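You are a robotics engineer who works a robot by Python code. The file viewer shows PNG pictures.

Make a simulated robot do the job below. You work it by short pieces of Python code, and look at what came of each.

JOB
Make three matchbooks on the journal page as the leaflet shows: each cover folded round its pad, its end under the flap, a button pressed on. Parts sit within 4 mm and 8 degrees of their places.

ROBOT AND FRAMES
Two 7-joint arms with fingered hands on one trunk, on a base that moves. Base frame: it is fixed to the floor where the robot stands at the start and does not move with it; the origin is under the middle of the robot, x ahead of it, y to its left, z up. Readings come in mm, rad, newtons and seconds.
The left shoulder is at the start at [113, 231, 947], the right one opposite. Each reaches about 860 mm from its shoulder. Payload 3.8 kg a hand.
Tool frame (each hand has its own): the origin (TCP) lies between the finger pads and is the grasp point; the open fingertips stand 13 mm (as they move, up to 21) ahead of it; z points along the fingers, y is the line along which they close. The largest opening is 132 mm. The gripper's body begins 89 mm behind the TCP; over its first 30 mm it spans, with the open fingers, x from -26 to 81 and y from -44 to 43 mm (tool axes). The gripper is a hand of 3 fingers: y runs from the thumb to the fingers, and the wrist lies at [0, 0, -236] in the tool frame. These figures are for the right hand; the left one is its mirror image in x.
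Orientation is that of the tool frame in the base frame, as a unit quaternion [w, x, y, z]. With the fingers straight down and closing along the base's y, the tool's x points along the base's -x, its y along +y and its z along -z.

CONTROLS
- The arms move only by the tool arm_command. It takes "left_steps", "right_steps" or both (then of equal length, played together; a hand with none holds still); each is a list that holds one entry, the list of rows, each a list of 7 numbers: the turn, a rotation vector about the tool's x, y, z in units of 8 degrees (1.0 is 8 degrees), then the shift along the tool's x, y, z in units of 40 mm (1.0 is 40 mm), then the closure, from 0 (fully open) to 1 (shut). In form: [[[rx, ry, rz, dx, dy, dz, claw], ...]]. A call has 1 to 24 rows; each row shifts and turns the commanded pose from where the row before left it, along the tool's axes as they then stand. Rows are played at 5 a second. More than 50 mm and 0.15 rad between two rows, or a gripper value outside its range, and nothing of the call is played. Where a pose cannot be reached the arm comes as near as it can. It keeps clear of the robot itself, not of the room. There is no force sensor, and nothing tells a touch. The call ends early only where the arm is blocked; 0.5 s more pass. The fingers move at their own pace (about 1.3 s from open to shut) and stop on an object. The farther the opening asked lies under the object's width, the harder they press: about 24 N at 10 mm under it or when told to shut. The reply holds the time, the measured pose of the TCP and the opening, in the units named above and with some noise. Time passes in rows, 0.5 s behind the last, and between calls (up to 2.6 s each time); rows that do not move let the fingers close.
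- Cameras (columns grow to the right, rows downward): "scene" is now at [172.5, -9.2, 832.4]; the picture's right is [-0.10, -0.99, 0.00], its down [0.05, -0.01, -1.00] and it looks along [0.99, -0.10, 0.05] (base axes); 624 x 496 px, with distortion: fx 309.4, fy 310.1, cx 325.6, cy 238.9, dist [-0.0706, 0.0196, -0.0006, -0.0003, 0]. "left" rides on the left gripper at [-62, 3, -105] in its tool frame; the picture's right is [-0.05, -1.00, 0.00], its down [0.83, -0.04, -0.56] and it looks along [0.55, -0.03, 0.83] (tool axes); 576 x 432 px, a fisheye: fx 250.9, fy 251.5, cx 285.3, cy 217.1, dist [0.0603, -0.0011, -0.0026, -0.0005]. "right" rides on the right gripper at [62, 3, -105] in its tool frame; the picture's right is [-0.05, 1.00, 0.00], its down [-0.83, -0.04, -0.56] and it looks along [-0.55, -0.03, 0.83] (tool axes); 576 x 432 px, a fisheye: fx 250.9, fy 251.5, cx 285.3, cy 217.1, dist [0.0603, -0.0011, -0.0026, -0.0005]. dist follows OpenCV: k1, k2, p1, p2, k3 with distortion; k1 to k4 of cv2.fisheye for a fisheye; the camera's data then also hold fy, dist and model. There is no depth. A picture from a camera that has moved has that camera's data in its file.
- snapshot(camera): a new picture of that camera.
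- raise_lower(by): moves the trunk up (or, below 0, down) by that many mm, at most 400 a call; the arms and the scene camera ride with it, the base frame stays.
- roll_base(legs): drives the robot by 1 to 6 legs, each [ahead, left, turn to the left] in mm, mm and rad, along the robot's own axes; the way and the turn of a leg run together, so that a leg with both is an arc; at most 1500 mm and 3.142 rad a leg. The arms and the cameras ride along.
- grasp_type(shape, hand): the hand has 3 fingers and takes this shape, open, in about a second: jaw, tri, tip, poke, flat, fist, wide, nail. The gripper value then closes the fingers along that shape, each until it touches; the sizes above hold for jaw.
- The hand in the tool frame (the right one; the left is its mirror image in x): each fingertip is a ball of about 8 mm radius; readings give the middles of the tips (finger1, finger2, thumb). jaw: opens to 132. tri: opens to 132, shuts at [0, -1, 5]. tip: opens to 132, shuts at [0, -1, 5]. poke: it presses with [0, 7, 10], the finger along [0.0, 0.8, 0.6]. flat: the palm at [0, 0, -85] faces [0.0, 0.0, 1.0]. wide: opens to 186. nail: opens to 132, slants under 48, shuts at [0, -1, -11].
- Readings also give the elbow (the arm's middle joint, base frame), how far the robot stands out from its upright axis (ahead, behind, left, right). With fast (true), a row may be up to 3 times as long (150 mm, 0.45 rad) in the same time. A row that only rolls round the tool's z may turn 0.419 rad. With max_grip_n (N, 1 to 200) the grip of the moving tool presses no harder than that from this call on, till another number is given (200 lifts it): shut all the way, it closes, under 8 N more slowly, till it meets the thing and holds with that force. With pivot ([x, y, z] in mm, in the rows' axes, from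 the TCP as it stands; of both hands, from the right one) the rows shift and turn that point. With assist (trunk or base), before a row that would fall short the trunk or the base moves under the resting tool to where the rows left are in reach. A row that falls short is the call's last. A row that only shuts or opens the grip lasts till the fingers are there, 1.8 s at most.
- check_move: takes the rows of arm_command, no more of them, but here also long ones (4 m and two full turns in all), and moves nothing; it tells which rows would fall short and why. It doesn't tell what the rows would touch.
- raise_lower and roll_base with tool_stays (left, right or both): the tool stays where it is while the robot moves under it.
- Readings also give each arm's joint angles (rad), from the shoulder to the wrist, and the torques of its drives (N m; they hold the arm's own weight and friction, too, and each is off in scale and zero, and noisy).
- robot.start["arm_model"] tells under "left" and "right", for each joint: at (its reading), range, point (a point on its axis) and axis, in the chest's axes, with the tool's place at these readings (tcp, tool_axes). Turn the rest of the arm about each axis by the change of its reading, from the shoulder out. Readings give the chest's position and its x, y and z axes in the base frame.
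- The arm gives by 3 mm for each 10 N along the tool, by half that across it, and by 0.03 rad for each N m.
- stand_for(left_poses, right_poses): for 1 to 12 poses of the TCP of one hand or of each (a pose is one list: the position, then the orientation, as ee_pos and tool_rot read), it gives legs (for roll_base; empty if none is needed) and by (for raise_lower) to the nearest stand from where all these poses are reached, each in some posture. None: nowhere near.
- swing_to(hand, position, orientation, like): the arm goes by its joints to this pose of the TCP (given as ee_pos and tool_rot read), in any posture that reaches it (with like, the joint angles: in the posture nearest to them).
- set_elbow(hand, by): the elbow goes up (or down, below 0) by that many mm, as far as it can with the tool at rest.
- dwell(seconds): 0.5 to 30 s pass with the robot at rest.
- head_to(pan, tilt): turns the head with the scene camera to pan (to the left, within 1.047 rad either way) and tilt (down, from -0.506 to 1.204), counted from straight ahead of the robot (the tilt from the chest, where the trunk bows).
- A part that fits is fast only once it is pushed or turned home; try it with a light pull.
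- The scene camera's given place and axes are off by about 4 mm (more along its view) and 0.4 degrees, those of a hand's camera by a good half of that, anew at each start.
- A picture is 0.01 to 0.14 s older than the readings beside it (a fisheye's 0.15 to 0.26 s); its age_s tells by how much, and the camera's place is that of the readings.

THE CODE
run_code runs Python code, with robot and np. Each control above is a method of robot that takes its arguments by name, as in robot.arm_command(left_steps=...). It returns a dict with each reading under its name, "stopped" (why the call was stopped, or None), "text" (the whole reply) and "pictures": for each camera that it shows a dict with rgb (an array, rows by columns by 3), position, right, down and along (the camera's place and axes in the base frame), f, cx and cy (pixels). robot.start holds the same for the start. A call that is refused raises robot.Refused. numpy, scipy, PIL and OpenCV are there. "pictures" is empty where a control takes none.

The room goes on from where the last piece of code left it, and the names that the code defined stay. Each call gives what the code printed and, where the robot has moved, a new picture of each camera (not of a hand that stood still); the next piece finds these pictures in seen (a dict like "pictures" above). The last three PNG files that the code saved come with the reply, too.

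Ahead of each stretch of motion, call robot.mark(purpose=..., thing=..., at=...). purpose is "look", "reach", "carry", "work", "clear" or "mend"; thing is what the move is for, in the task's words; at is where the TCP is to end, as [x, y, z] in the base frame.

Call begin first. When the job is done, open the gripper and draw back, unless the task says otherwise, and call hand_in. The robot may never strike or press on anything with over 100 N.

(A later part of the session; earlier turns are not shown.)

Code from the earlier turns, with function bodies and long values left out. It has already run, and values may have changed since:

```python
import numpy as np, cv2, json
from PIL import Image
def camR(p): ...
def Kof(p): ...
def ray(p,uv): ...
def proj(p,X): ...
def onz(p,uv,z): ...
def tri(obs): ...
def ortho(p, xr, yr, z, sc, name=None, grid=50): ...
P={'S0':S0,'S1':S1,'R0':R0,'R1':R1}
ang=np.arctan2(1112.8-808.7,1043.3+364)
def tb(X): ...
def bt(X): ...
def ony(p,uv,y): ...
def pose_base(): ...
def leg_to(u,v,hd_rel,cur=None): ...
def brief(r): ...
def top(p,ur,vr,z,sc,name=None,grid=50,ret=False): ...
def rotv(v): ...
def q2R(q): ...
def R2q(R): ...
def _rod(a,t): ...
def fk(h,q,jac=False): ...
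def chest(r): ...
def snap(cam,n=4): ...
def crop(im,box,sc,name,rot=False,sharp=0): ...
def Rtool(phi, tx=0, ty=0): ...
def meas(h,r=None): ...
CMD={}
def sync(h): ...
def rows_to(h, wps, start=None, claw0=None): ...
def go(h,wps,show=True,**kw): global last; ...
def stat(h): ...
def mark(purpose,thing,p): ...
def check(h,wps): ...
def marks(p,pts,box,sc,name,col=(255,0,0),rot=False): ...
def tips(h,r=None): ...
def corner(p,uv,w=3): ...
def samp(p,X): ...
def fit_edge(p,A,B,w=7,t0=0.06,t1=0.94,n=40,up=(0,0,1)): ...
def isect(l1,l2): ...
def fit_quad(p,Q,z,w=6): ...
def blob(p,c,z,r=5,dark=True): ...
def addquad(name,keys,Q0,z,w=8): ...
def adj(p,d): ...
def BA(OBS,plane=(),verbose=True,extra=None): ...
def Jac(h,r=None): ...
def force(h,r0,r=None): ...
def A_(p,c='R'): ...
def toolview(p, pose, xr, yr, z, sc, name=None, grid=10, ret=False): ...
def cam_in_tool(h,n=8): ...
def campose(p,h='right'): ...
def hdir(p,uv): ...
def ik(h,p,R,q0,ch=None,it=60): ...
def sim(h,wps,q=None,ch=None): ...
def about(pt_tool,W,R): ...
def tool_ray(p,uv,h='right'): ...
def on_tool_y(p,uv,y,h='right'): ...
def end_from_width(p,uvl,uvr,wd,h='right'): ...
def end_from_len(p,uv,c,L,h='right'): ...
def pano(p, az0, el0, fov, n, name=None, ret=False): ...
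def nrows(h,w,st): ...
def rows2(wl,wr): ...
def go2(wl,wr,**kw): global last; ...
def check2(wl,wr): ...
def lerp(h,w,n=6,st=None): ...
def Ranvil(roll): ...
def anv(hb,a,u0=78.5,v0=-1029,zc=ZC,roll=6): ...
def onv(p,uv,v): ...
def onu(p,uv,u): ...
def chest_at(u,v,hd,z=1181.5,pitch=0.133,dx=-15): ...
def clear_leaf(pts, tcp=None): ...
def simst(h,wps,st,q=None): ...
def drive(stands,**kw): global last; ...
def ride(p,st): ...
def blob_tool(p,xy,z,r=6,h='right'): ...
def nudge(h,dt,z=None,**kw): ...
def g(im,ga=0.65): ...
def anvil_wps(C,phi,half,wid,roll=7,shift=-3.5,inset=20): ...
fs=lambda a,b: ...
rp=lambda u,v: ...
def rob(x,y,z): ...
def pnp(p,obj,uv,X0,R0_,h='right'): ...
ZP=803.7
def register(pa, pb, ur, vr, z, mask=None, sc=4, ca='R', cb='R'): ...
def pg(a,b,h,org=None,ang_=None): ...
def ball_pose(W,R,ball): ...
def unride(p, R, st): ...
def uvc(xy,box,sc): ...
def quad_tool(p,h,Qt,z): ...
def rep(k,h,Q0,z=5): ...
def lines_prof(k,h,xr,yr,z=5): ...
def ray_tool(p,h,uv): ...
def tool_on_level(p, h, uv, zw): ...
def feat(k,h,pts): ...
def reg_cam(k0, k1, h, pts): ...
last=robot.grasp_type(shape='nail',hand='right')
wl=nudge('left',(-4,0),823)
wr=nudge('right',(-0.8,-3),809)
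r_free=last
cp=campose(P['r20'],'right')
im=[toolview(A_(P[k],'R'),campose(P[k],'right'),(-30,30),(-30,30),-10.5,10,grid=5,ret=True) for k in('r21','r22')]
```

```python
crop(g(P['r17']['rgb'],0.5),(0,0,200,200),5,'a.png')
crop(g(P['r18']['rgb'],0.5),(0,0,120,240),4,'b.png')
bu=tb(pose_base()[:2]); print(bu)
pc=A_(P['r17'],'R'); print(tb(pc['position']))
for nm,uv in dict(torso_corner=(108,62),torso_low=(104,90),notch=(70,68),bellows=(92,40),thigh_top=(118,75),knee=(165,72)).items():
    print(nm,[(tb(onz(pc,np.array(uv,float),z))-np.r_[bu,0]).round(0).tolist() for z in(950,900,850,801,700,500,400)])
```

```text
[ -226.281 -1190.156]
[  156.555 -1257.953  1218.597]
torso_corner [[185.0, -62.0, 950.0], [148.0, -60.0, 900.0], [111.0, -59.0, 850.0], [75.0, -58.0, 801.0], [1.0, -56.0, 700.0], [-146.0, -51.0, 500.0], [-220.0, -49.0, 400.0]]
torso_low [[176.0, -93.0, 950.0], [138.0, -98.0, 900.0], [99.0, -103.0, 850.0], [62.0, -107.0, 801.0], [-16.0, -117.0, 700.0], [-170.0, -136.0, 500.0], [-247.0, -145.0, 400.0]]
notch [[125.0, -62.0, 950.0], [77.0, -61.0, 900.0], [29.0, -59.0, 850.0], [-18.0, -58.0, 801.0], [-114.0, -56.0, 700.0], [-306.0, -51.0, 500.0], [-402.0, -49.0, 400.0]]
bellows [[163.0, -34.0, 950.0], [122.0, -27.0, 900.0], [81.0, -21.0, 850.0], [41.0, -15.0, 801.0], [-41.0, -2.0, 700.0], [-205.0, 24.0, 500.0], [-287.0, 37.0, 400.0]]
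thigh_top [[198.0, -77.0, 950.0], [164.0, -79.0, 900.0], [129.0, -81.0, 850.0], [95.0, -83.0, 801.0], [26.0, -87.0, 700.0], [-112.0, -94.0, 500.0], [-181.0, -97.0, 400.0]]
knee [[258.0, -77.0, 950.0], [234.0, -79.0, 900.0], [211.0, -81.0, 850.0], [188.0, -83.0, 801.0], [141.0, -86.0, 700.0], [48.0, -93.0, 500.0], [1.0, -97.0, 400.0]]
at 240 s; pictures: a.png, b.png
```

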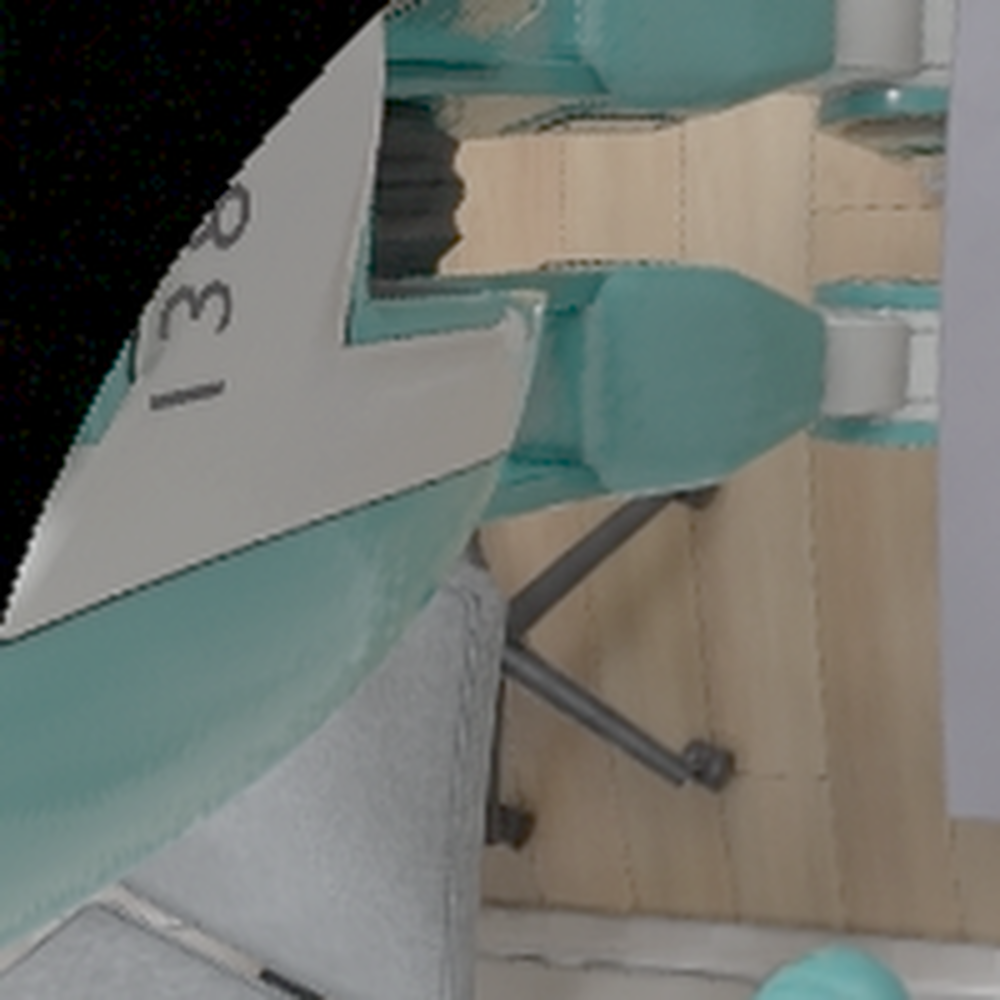

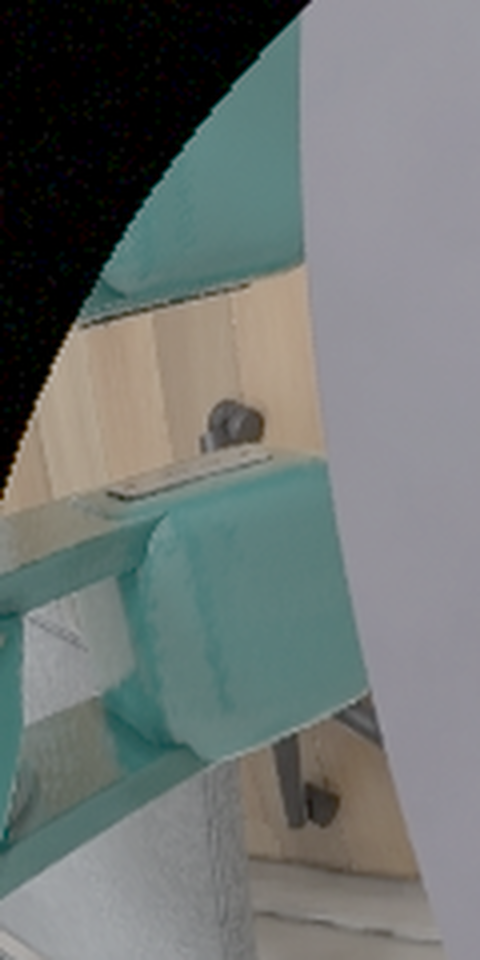

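```python
def plate_dist(S,a,b,v0,v1):
    a=np.array(a,float); d=np.array(b,float)-a; t=np.clip(((S[:,[0,2]]-a)@d)/(d@d),0,1)
    dd=np.linalg.norm(S[:,[0,2]]-a-t[:,None]*d,axis=1); dv=np.maximum(0,np.maximum(S[:,1]-v0,v1-S[:,1]))
    return np.hypot(dd,dv)
def obst(S):
    return dict(front=plate_dist(S,(36,808),(197,1066),-358,-782),strut=plate_dist(S,(235,801),(197,1066),-358,-782),match=plate_dist(S,(385,801),(555,1069),-725,-1140),wall=620-S[:,0],table=S[:,2]-801)
def hand_spheres(h,op=40,extra=[]):
    sx=1 if h=='right' else -1; S=[]
    for z in(-105,-130,-160,-190,-236): S.append((0,0,z,47))
    S+=[(sx*72,3,-115,28),(sx*45,0,-120,15),(-sx*45,0,-160,25)]
    for y,x in((1,12),(1,-12),(-1,0)):
        t=op/2+8; S+=[(x,y*t,5,9),(x,y*min(75,t+12),-15,11),(x,y*min(75,t+25),-45,12),(x,y*(15+min(75,t+25))/2,-68,12)]
    return np.array(S+extra,float)
def path_clear(h,p,R,stands,op=40,extra=[],q=None):
    b=pose_base(); cur=b.copy(); pr=rotv([0,0,-(b[2]-ang)])@(np.array(p)-np.r_[tb(b[:2]),0]); Rr=rotv([0,0,-(b[2]-ang)])@R
    H=hand_spheres(h,op,extra); Hr=pr+H[:,:3]@Rr.T; rad=H[:,3]
    q,e,pts=ik(h,p,R,last[h+'_joint angles'] if q is None else q)
    A=np.array([pts[1]+(pts[3]-pts[1])*t for t in np.linspace(0,1,8)]+[pts[3]+(pts[5]-pts[3])*t for t in np.linspace(0,1,8)])
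    Ar=(A-np.r_[tb(b[:2]),0])@rotv([0,0,-(b[2]-ang)]).T; Hr=np.vstack([Hr,Ar]); rad=np.r_[rad,np.full(16,58.)]
    best={}
    for u,v,hd in stands:
        lg,nxt=leg_to(u,v,np.radians(hd),cur)
        for t in np.linspace(0,1,25):
            th=lg[2]*t; V=np.eye(2)*t if abs(th)<1e-6 else np.array([[np.sin(th),-(1-np.cos(th))],[1-np.cos(th),np.sin(th)]])/lg[2]
            c,s=np.cos(cur[2]),np.sin(cur[2]); xy=cur[:2]+np.array([[c,-s],[s,c]])@V@np.array(lg[:2])
            S=np.r_[tb(xy),0]+Hr@rotv([0,0,cur[2]+th-ang]).T
            for k,d in obst(S).items(): best[k]=min(best.get(k,1e9),round((d-rad).min()))
            best['base u max']=max(best.get('base u max',-1e9),round(tb(xy)[0]))
        cur=nxt
    print(h,'ik e',round(e,1),q.round(2),best); return q
STT=(-135,-660,-15)
b=pose_base(); Rz=rotv([0,0,b[2]-ang])
cl=dict(p=rob(505,255,950),R=Rz@Rtool(-90.4+15)); cr=dict(p=rob(505,-190,940),R=Rz@Rtool(115))
padpts=[(x,y,8,2) for x in(-48,48) for y in(-48,44)]
ql=path_clear('left',cl['p'],cl['R'],[STT],85,padpts)
wr=lerp('right',cr,4); qr=sim('right',wr)
path_clear('right',cr['p'],cr['R'],[STT,(-110,-330,-5)],12,q=qr)
simst('left',[dict(p=[497,-555,860],R=Rtool(-90)),dict(p=[478,-555,816],R=Rtool(-90))],STT,ql)
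```

```text
left ik e 0.0 [ 1.6   1.13 -1.48  1.59  1.72 -1.38 -0.54] {'front': 27, 'strut': 27, 'match': 52, 'wall': 131, 'table': 135, 'base u max': -135}
[  175. -1259.   854.] q [ 1.74  0.72 -1.78  1.84  1.59 -1.08  0.81] e 0.0 elbow [  111. -1515.  1231.] wrist [  175. -1259.  1091.]
[  209. -1300.   883.] q [ 1.75  0.83 -1.76  1.79  1.67 -1.12  0.17] e 0.0 elbow [   98. -1547.  1246.] wrist [  209. -1300.  1119.]
[  244. -1341.   912.] q [ 1.75  0.92 -1.71  1.7   1.74 -1.19 -0.47] e 0.0 elbow [   86. -1572.  1254.] wrist [  244. -1341.  1148.]
[  278. -1382.   940.] q [ 1.75  0.98 -1.66  1.58  1.79 -1.27 -1.11] e 0.0 elbow [   76. -1587.  1258.] wrist [  278. -1382.  1176.]
right ik e 0.0 [ 1.75  0.98 -1.66  1.58  1.79 -1.27 -1.11] {'front': 54, 'strut': 51, 'match': 81, 'wall': 176, 'table': 125, 'base u max': -110}
[ 497 -555  860] q [ 1.49  0.84 -1.5   1.06  1.69 -1.29 -0.8 ] e 0.0 elbow [ 270. -377. 1175.] wrist [ 497. -555. 1096.] sh [ -47. -438. 1194.] leaf 113
[ 478 -555  816] q [ 1.42  0.84 -1.53  1.12  1.65 -1.21 -0.75] e 0.0 elbow [ 267. -370. 1155.] wrist [ 478. -555. 1052.] sh [ -47. -437. 1193.] leaf 97
at 240 s; pictures: none, as the robot has not moved
```

```python
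mark('carry','large pad',[430,-560,950])
wl=[dict(p=CMD['left'][0]+[0,10,35],R=CMD['left'][1],n=2)]; wl+=[dict(w,n=2) for w in lerp('left',cl,3,(wl[0]['p'],wl[0]['R']))]
go2(wl,wr)
P['r23']=snap('right',3); P['l28']=snap('left',3)
def holes(k,c=(-2.5,-1.5),z=-10.5,h='right'):
    pose=campose(P[k],h); pc=A_(P[k],h[0].upper()); gr=np.arange(-6,6.01,0.1); U,V=np.meshgrid(gr,gr,indexing='ij')
    I=samp(pc,pose[0]+np.stack([c[0]+U,c[1]+V,np.full(U.shape,z)],-1)@pose[1].T).mean(-1); bg=np.median(I); d=np.clip(bg-I-0.12*bg,0,None)*(np.hypot(U,V)<5.8)
    from scipy.ndimage import label
    L,n=label(d>0); o=sorted([(d[L==i].sum(),i) for i in range(1,n+1)])[::-1][:4]
    H=np.array([[c[0]+(d*U)[L==i].sum()/s,c[1]+(d*V)[L==i].sum()/s] for s,i in o]); m=H.mean(0)
    return m.round(2),np.linalg.norm(H-m,axis=1).mean().round(3),len(o)
print([holes(k,c) for k,c in(('r20',(-0.3,1.3)),('r21',(-3,0.3)),('r22',(-3.3,-1.5)),('r23',(-3.3,-1.5)))])
a=lines_prof('l28','left',(-26,41),(-35,-2)); print(a.round(2))
ok=abs(a[-1]-37.41)<0.25 and abs(holes('r23',(-3.3,-1.5))[0][0]-holes('r22',(-3.3,-1.5))[0][0])<0.4
print(ok)
if ok:
    drive([STT])
    P['r24']=snap('right',3); P['l29']=snap('left',4)
    print(holes('r24',(-3.3,-1.5)),lines_prof('l29','left',(-26,41),(-35,-2)).round(2))
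    top(A_(P['l29'],'L'),(360,600),(-640,-260),ZP,3,'a.png',grid=20)
```

```text
t 244.2 left tcp [ 278.2 -934.6  950.8] err [-1.5  2.4  0.8] roterr [ 0.3  0.  -0.1] open 82.2 tips [[-11.5, 48.1, 5.1], [11.7, 48.4, 5.2], [0.1, -55.4, 4.1]] 
   q [1.621, 1.136, -1.504, 1.595, 1.723, -1.372, -0.539] tau [15.28, 4.45, 7.17, -1.12, 0.07, -0.04, -0.09] elbow [  49. -750. 1240.] chest [ -240. -1193.  1181.]
t 244.2 right tcp [  276.2 -1381.9   940.9] err [-1.8  0.2  0.9] roterr [0.1 0.1 0. ] open 10.1 tips [[11.6, 10.8, -10.5], [-11.6, 11.5, -10.7], [0.7, -16.5, -12.4]] 
   q [1.747, 0.981, -1.662, 1.578, 1.792, -1.274, -1.107] tau [16.45, 3.62, 6.69, 0.32, -0.26, -0.03, 0.09] elbow [   77. -1591.  1257.] chest [ -240. -1193.  1181.]
[(array([-0.28,  1.24]), np.float64(3.523), 4), (array([-2.84,  0.36]), np.float64(3.663), 4), (array([-3.39, -1.52]), np.float64(3.64), 4), (array([-3.42, -1.55]), np.float64(3.645), 4)]
[-22.78 -16.07  -9.36  -2.66   4.01  10.68  17.33  24.03  30.79  37.42]
True
t 249.3 stopped None base uv [-138.  -666.4] hd -14.9 chest z 1181.6 out [555.0, 280.0, 517.0, 472.0]
  left tcp [ 417.4 -542.8  949.2] open 82.2 jaw q [1.621, 1.134, -1.504, 1.593, 1.723, -1.372, -0.541] elbow [ 242. -306. 1242.]
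  right tcp [ 303.8 -974.5  940.2] open 10.4 nail q [1.749, 0.981, -1.662, 1.578, 1.792, -1.274, -1.103] elbow [   53. -1124.  1258.]
(array([-3.78, -1.97]), np.float64(3.63), 4) [-22.77 -16.06  -9.37  -2.67   4.01  10.7   17.33  24.05  30.77  37.4 ]
at 249 s; pictures: scene, right, left, a.png
```

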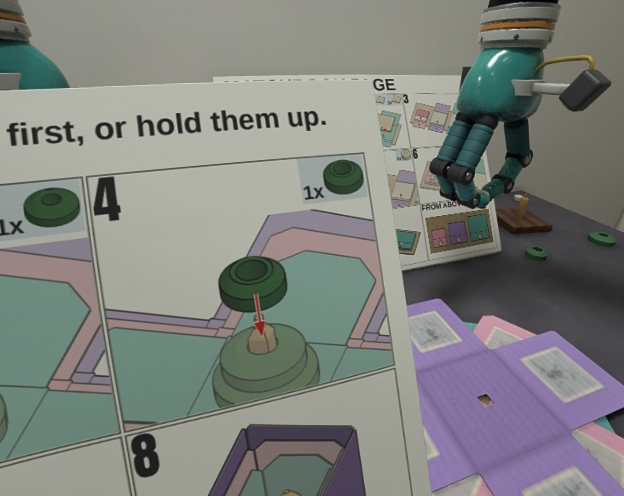

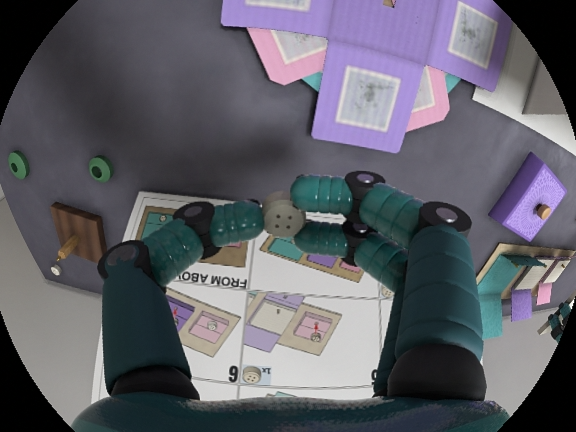

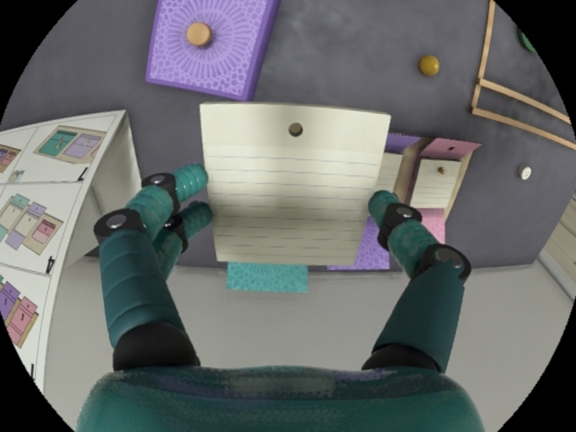

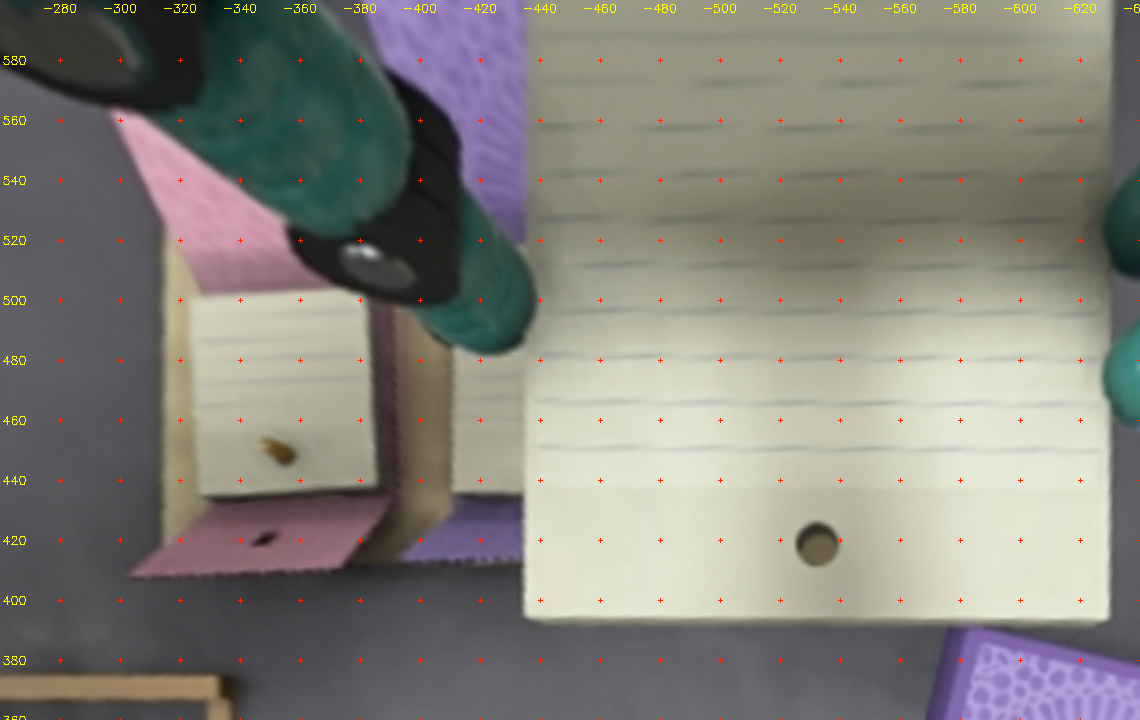

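```python
print(blob_tool(P['l29'],(-36.5,-5.5),5,6,'left'))
Qt=rep('l29','left',[(-47.5,-48),(-47.5,38),(45,38),(45,-48)])
Rl_=Rtool(-90.4)
pv=about((-55,-5.5,25),[445.5,-554,821.2],Rl_)
mark('carry','large pad',pv+[-18,0,-29])
go('left',[dict(p=pv+[-10,1,45],R=Rl_,n=3),dict(p=pv,n=2)])
P['l30b']=snap('left',5)
cp=campose(P['l30b'],'left'); toolview(A_(P['l30b'],'L'),cp,(-90,-10),(-60,55),25,10,'a.png',grid=5)
top(A_(P['l30b'],'L'),(390,560),(-640,-420),ZP,5,'b.png',grid=20)
```

```text
[-36.633  -5.178   5.   ]
l29 tcp z 950.2 [[-47.7, -48.0], [-47.6, 37.8], [44.9, 37.5], [44.4, -48.0]] [85.83 92.5  85.49 92.11]
t 250.8 left tcp [ 500.4 -559.6  848.1] err [-0.1  0.3  1.9] roterr [ 0.3 -0.2  0.1] open 82.2 tips [[-11.5, 48.1, 5.1], [11.7, 48.4, 5.2], [0.1, -55.4, 4.1]] 
   q [1.482, 0.808, -1.525, 1.009, 1.7, -1.271, -0.831] tau [16.5, 6.89, 5.68, -0.69, -0.05, 0.06, -0.04] elbow [ 269. -388. 1172.] chest [-151. -660. 1182.]
at 251 s; pictures: scene, left, a.png, b.png
```

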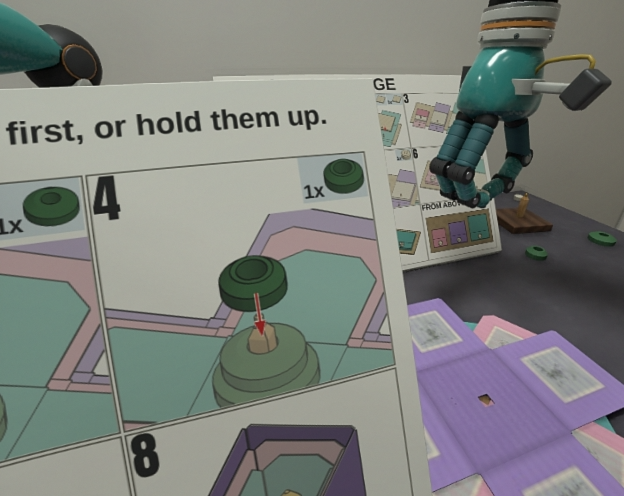

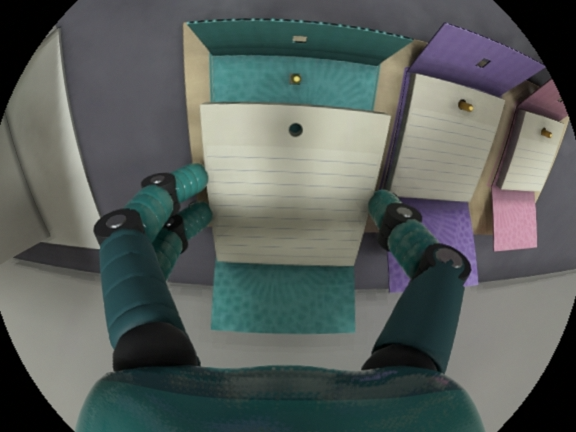

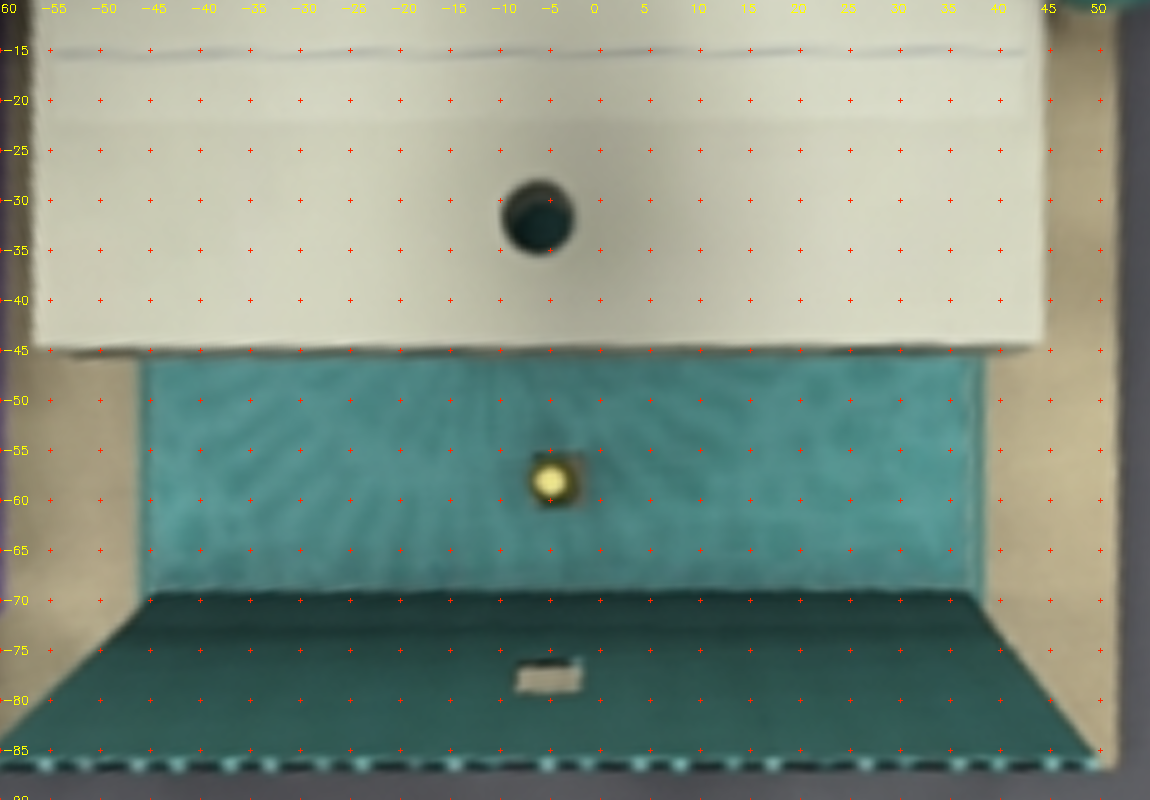

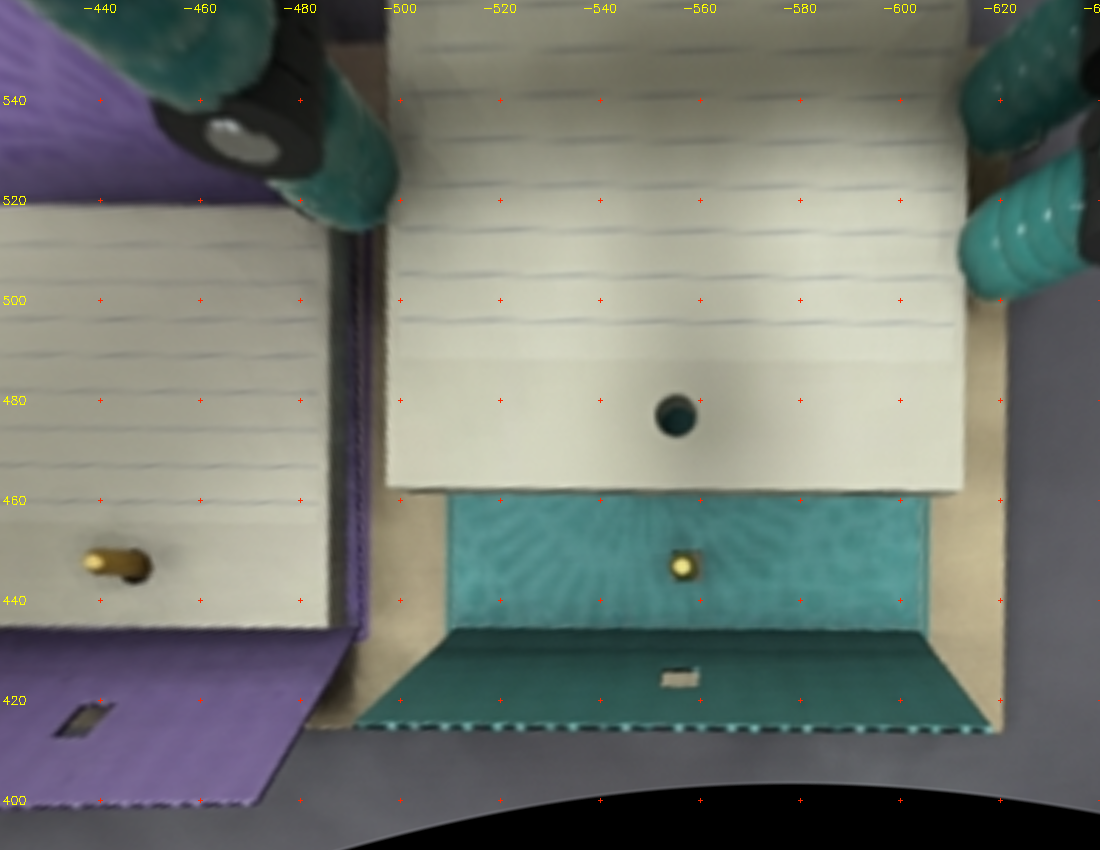

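```python
p,R=CMD['left']
go('left',[dict(p=p+R@np.array([-22.2,0.1,9.0]),n=3)])
P['l31b']=snap('left',6)
im=toolview(A_(P['l31b'],'L'),campose(P['l31b'],'left'),(-44,-27),(-14,3),12.3,48,grid=1,ret=True); Image.fromarray(g(im,0.5)).save('a.png')
ims=[toolview(A_(P[k],'L'),campose(P[k],'left'),(xr,xr+60),(-125,55),z,6,grid=10,ret=True) for k,xr,z in(('l30b',-90,26.5),('l31b',-70,17))]
Image.fromarray(np.vstack(ims)).save('b.png')
```

```text
t 251.7 left tcp [ 478.5 -559.5  838.5] err [0.3 0.3 1.3] roterr [-0.  0.  0.] open 82.2 tips [[-11.5, 48.1, 5.1], [11.7, 48.4, 5.2], [0.1, -55.4, 4.1]] 
   q [1.461, 0.864, -1.529, 1.152, 1.672, -1.236, -0.747] tau [16.24, 6.68, 6.35, -1.2, 0.19, -0.02, -0.11] elbow [ 266. -370. 1166.] chest [-151. -660. 1181.]
at 252 s; pictures: scene, left, a.png, b.png
```

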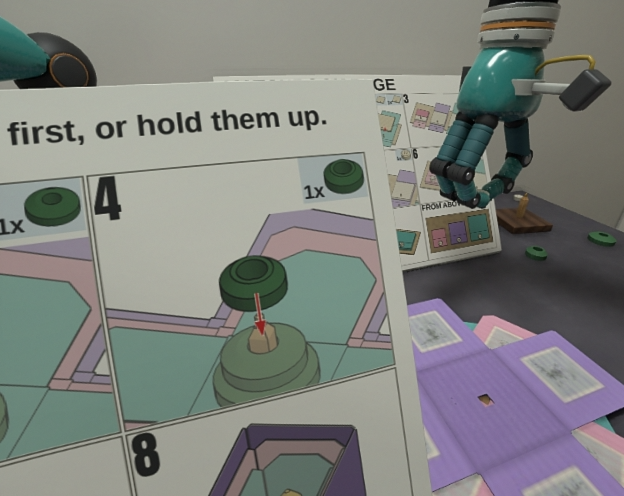

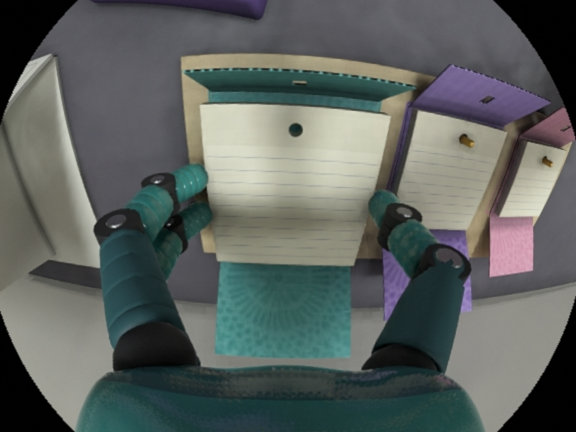

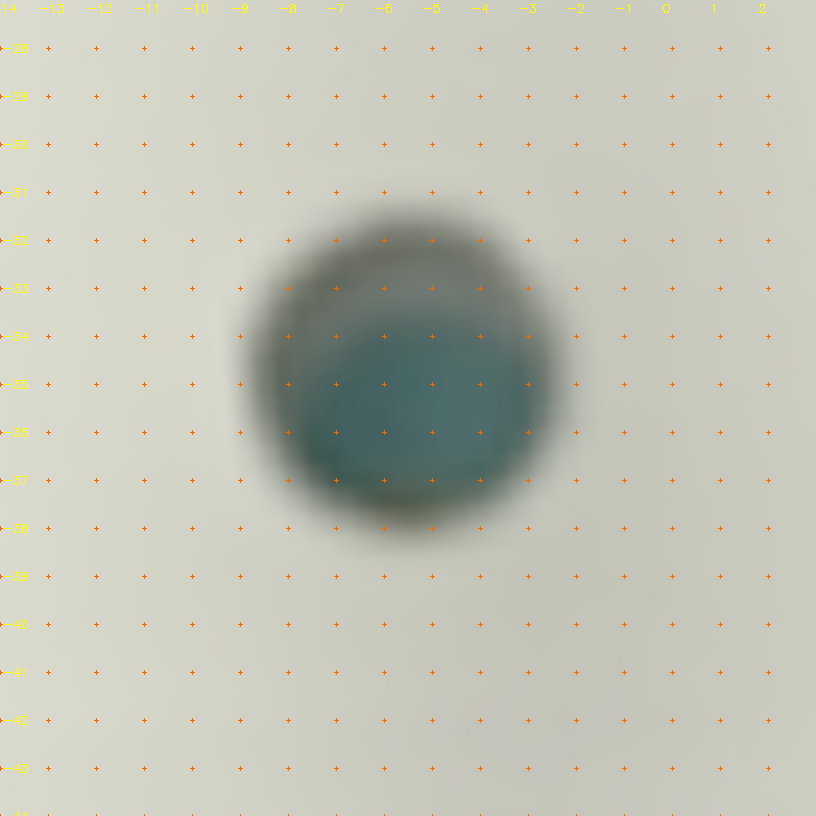

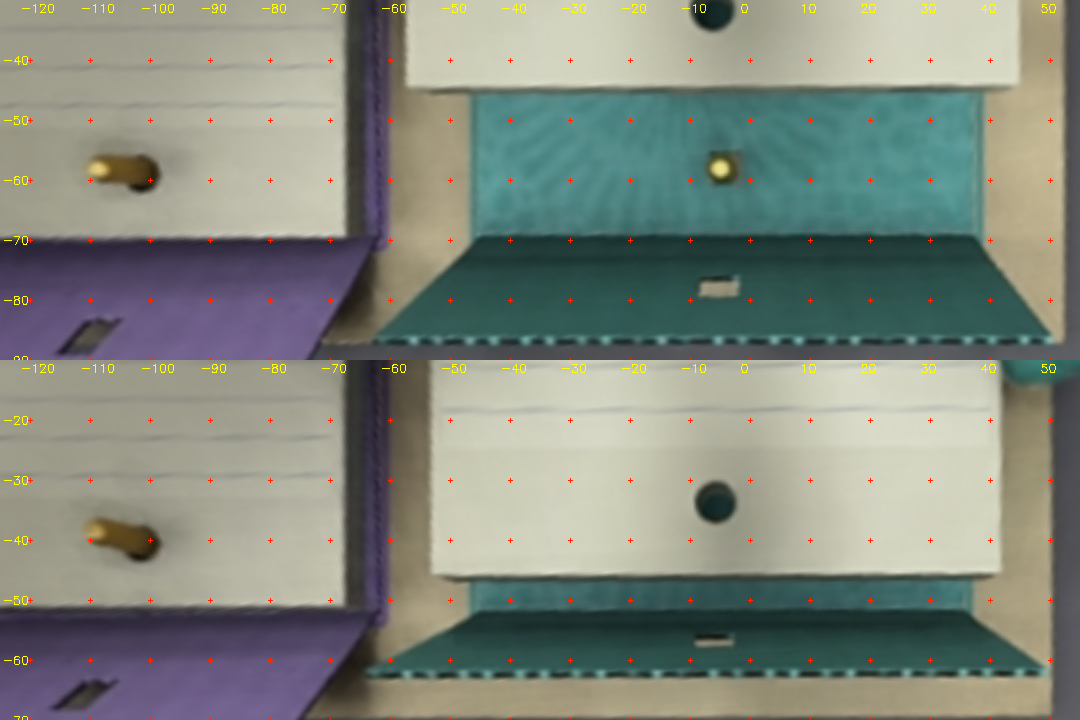

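```python
p,R=CMD['left']
go('left',[dict(p=p+R@np.array([-1.6,-0.4,1.5]),n=1)])
P['l32']=snap('left',6)
im=toolview(A_(P['l32'],'L'),campose(P['l32'],'left'),(-44,-27),(-14,3),12.3,48,grid=1,ret=True); Image.fromarray(g(im,0.5)).save('a.png')
```

```text
t 252.2 left tcp [ 476.2 -560.1  836.9] err [-0.4 -0.7  1.2] roterr [-0.  0.  0.] open 82.2 tips [[-11.5, 48.1, 5.1], [11.7, 48.4, 5.2], [0.1, -55.4, 4.1]] 
   q [1.459, 0.867, -1.529, 1.162, 1.67, -1.234, -0.74] tau [16.16, 6.71, 6.1, -0.6, -0.02, 0.04, 0.0] elbow [ 267. -367. 1167.] chest [-152. -660. 1181.]
at 252 s; pictures: scene, a.png
```

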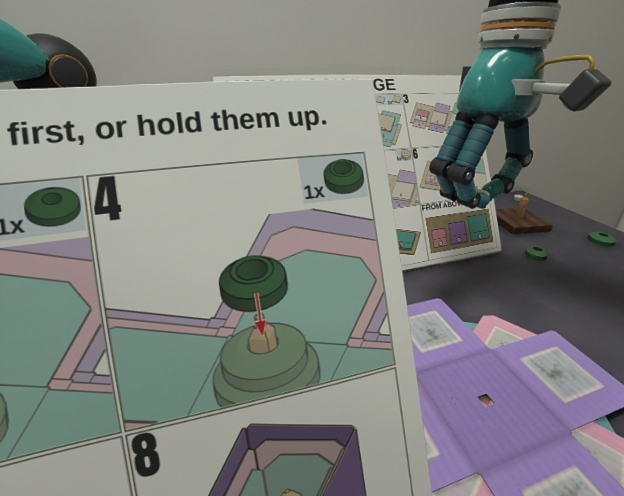

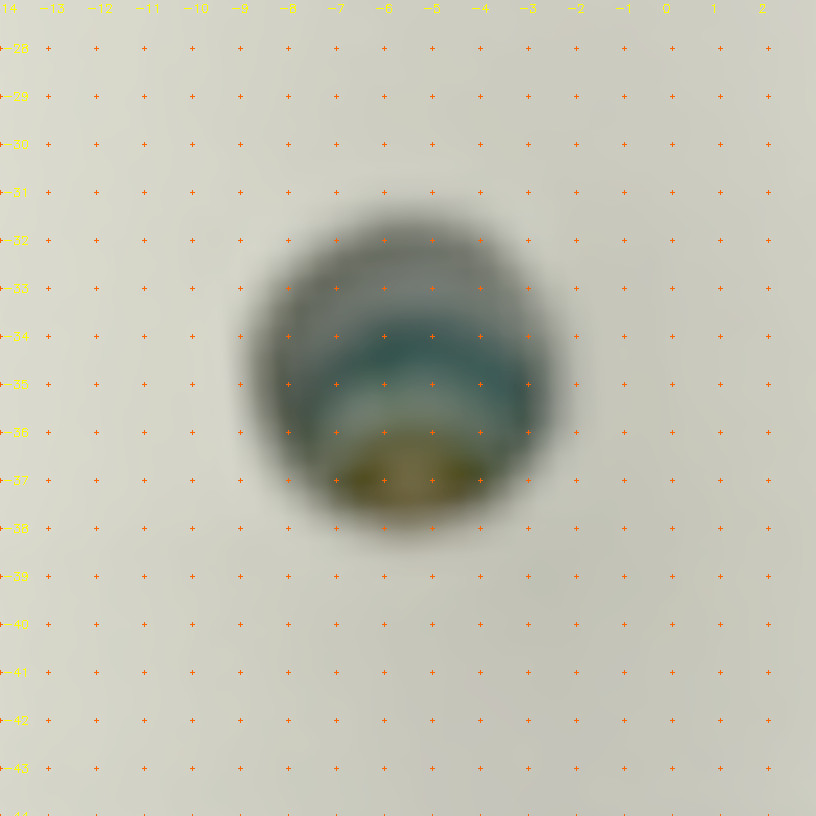

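```python
p,R=CMD['left']; r_free=last
go('left',[dict(p=p+[0,0.3,-4],n=1),dict(p=p+[0,0.3,-8],n=1),dict(p=np.r_[p[0],p[1]+0.3,816.3],n=2)])
print(force('left',r_free))
P['l33']=snap('left',4)
toolview(A_(P['l33'],'L'),campose(P['l33'],'left'),(-75,60),(-85,65),12,6,'a.png',grid=10)
```

```text
t 253.5 left tcp [ 476.8 -559.9  822.8] err [ 0.1 -0.8  6.5] roterr [-1.1 -0.2  0. ] open 75.6 tips [[-12.1, 43.4, 4.9], [11.7, 44.2, 4.8], [-0.2, -54.0, 3.9]] 
   q [1.428, 0.855, -1.52, 1.14, 1.663, -1.204, -0.757] tau [9.89, 4.32, 2.41, -0.04, -0.16, 0.05, -0.05] elbow [ 263. -368. 1158.] chest [-151. -661. 1182.]
[-0.393  0.056 13.03 ]
at 253 s; pictures: scene, left, a.png
```

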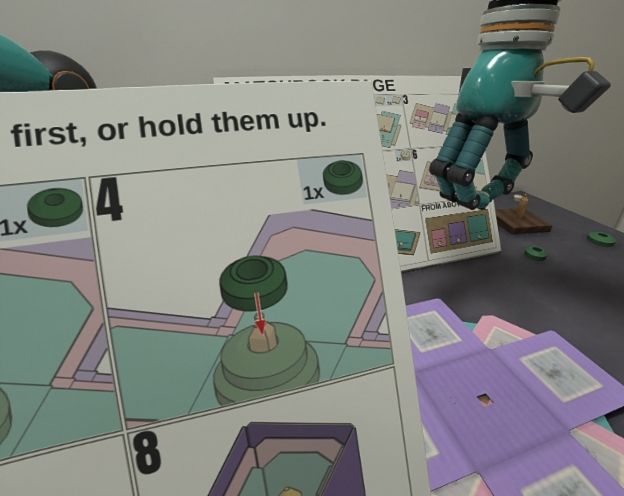

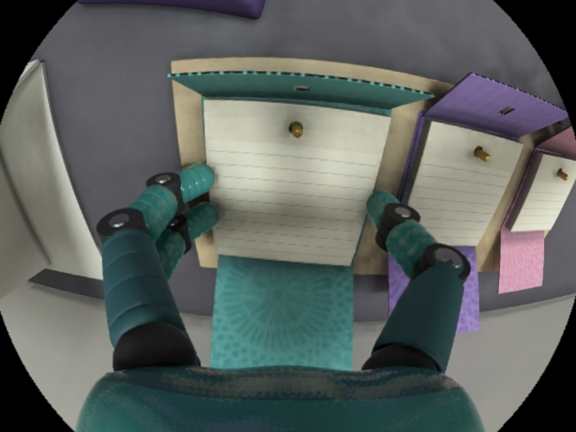

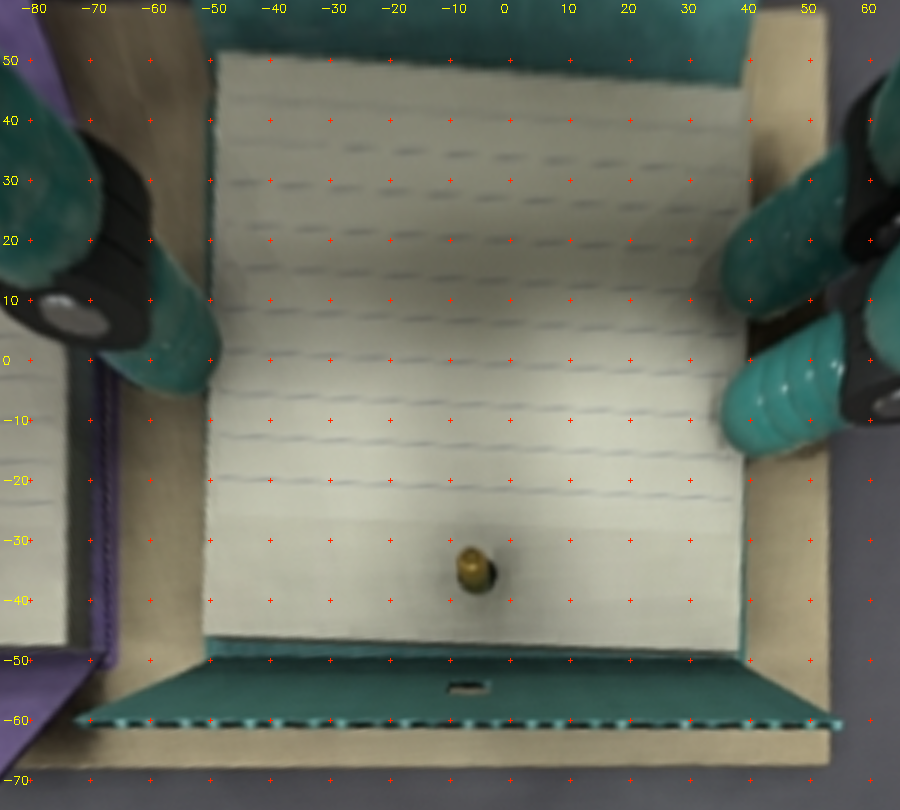

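```python
p,R=CMD['left']
go('left',[dict(p=np.r_[p[:2],824.5],n=1),dict(c=1-101/132,n=1)])
P['l34']=snap('left',4)
toolview(A_(P['l34'],'L'),campose(P['l34'],'left'),(-75,60),(-85,65),12.5,6,'a.png',grid=10)
```

```text
t 254.8 left tcp [ 476.4 -558.9  825.3] err [-0.3  0.2  0.8] roterr [-0.1  0.1  0.1] open 99.1 tips [[-12.1, 59.3, 5.4], [12.0, 59.2, 4.6], [0.7, -60.4, 3.6]] 
   q [1.438, 0.855, -1.524, 1.145, 1.658, -1.222, -0.745] tau [16.55, 5.75, 5.76, -0.98, 0.02, -0.06, -0.08] elbow [ 267. -372. 1158.] chest [-149. -660. 1181.]
at 255 s; pictures: scene, left, a.png
```

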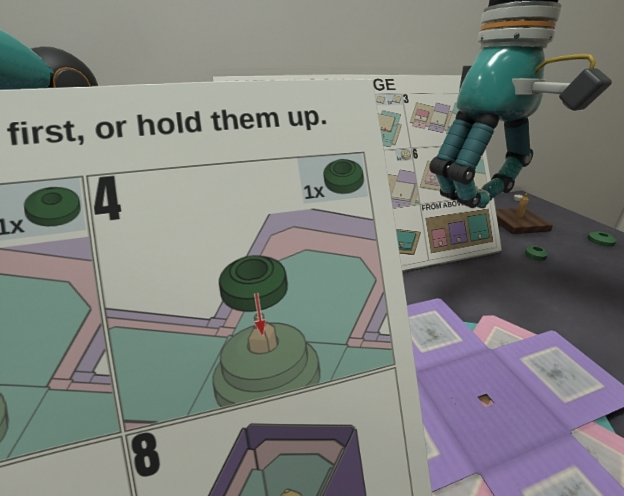

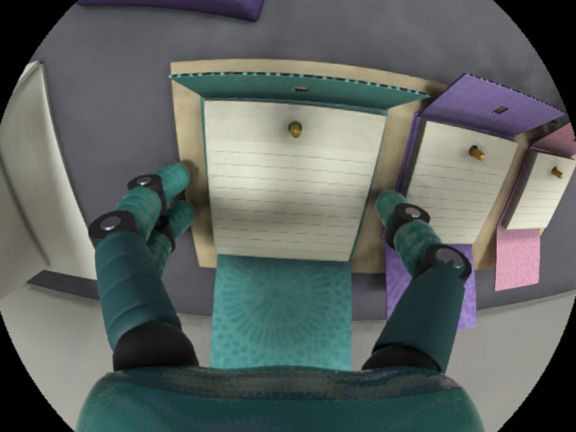

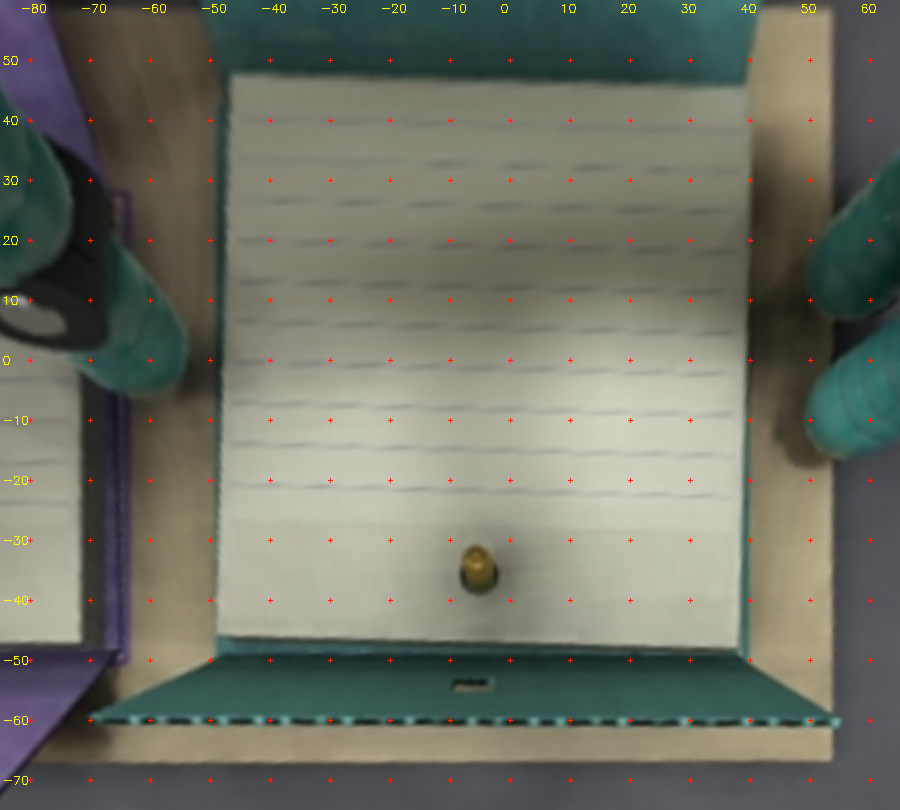

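```python
def onx(k,h,uv,x):
    o,d=ray_tool(P[k],h,uv); return (o+d*(x-o[0])/d[0]).round(1)
print('nail closed', onx('r22','right',(364,177),23),onx('r22','right',(446,213),23.5),'thumb',onx('r22','right',(195,211),12),onx('r22','right',(118,254),13))
print('open', onx('r0','right',(451,178),23),onx('r0','right',(467,220),23.5),'thumb',onx('r0','right',(126,213),12),onx('r0','right',(110,257),13))
P['s17']=snap('scene',8); P['r25']=snap('right',6)
pc=A_(P['s17'],'S'); P0,R0_=meas('right')
crop(g(P['s17']['rgb']),(420,0,624,230),4,'a.png')
crop(g(P['s17']['rgb']),(430,140,540,220),10,'b.png')
# side views of the hands from earlier scene pictures
print(holes('r25',(-3.5,-1.8)))
Image.fromarray(g(P['r25']['rgb'])).resize((1152,864),Image.LANCZOS).save('c.png')
```

```text
nail closed [ 23.   27.6 -24.7] [ 23.5  45.2 -49.8] thumb [ 12.  -34.6 -23.9] [ 13.  -54.4 -49.5]
open [ 23.   62.3 -26.1] [ 23.5  50.1 -53.7] thumb [ 12.  -67.6 -22.3] [ 13.  -56.9 -51. ]
(array([-3.49, -1.85]), np.float64(3.672), 4)
at 255 s; pictures: a.png, b.png, c.png
```

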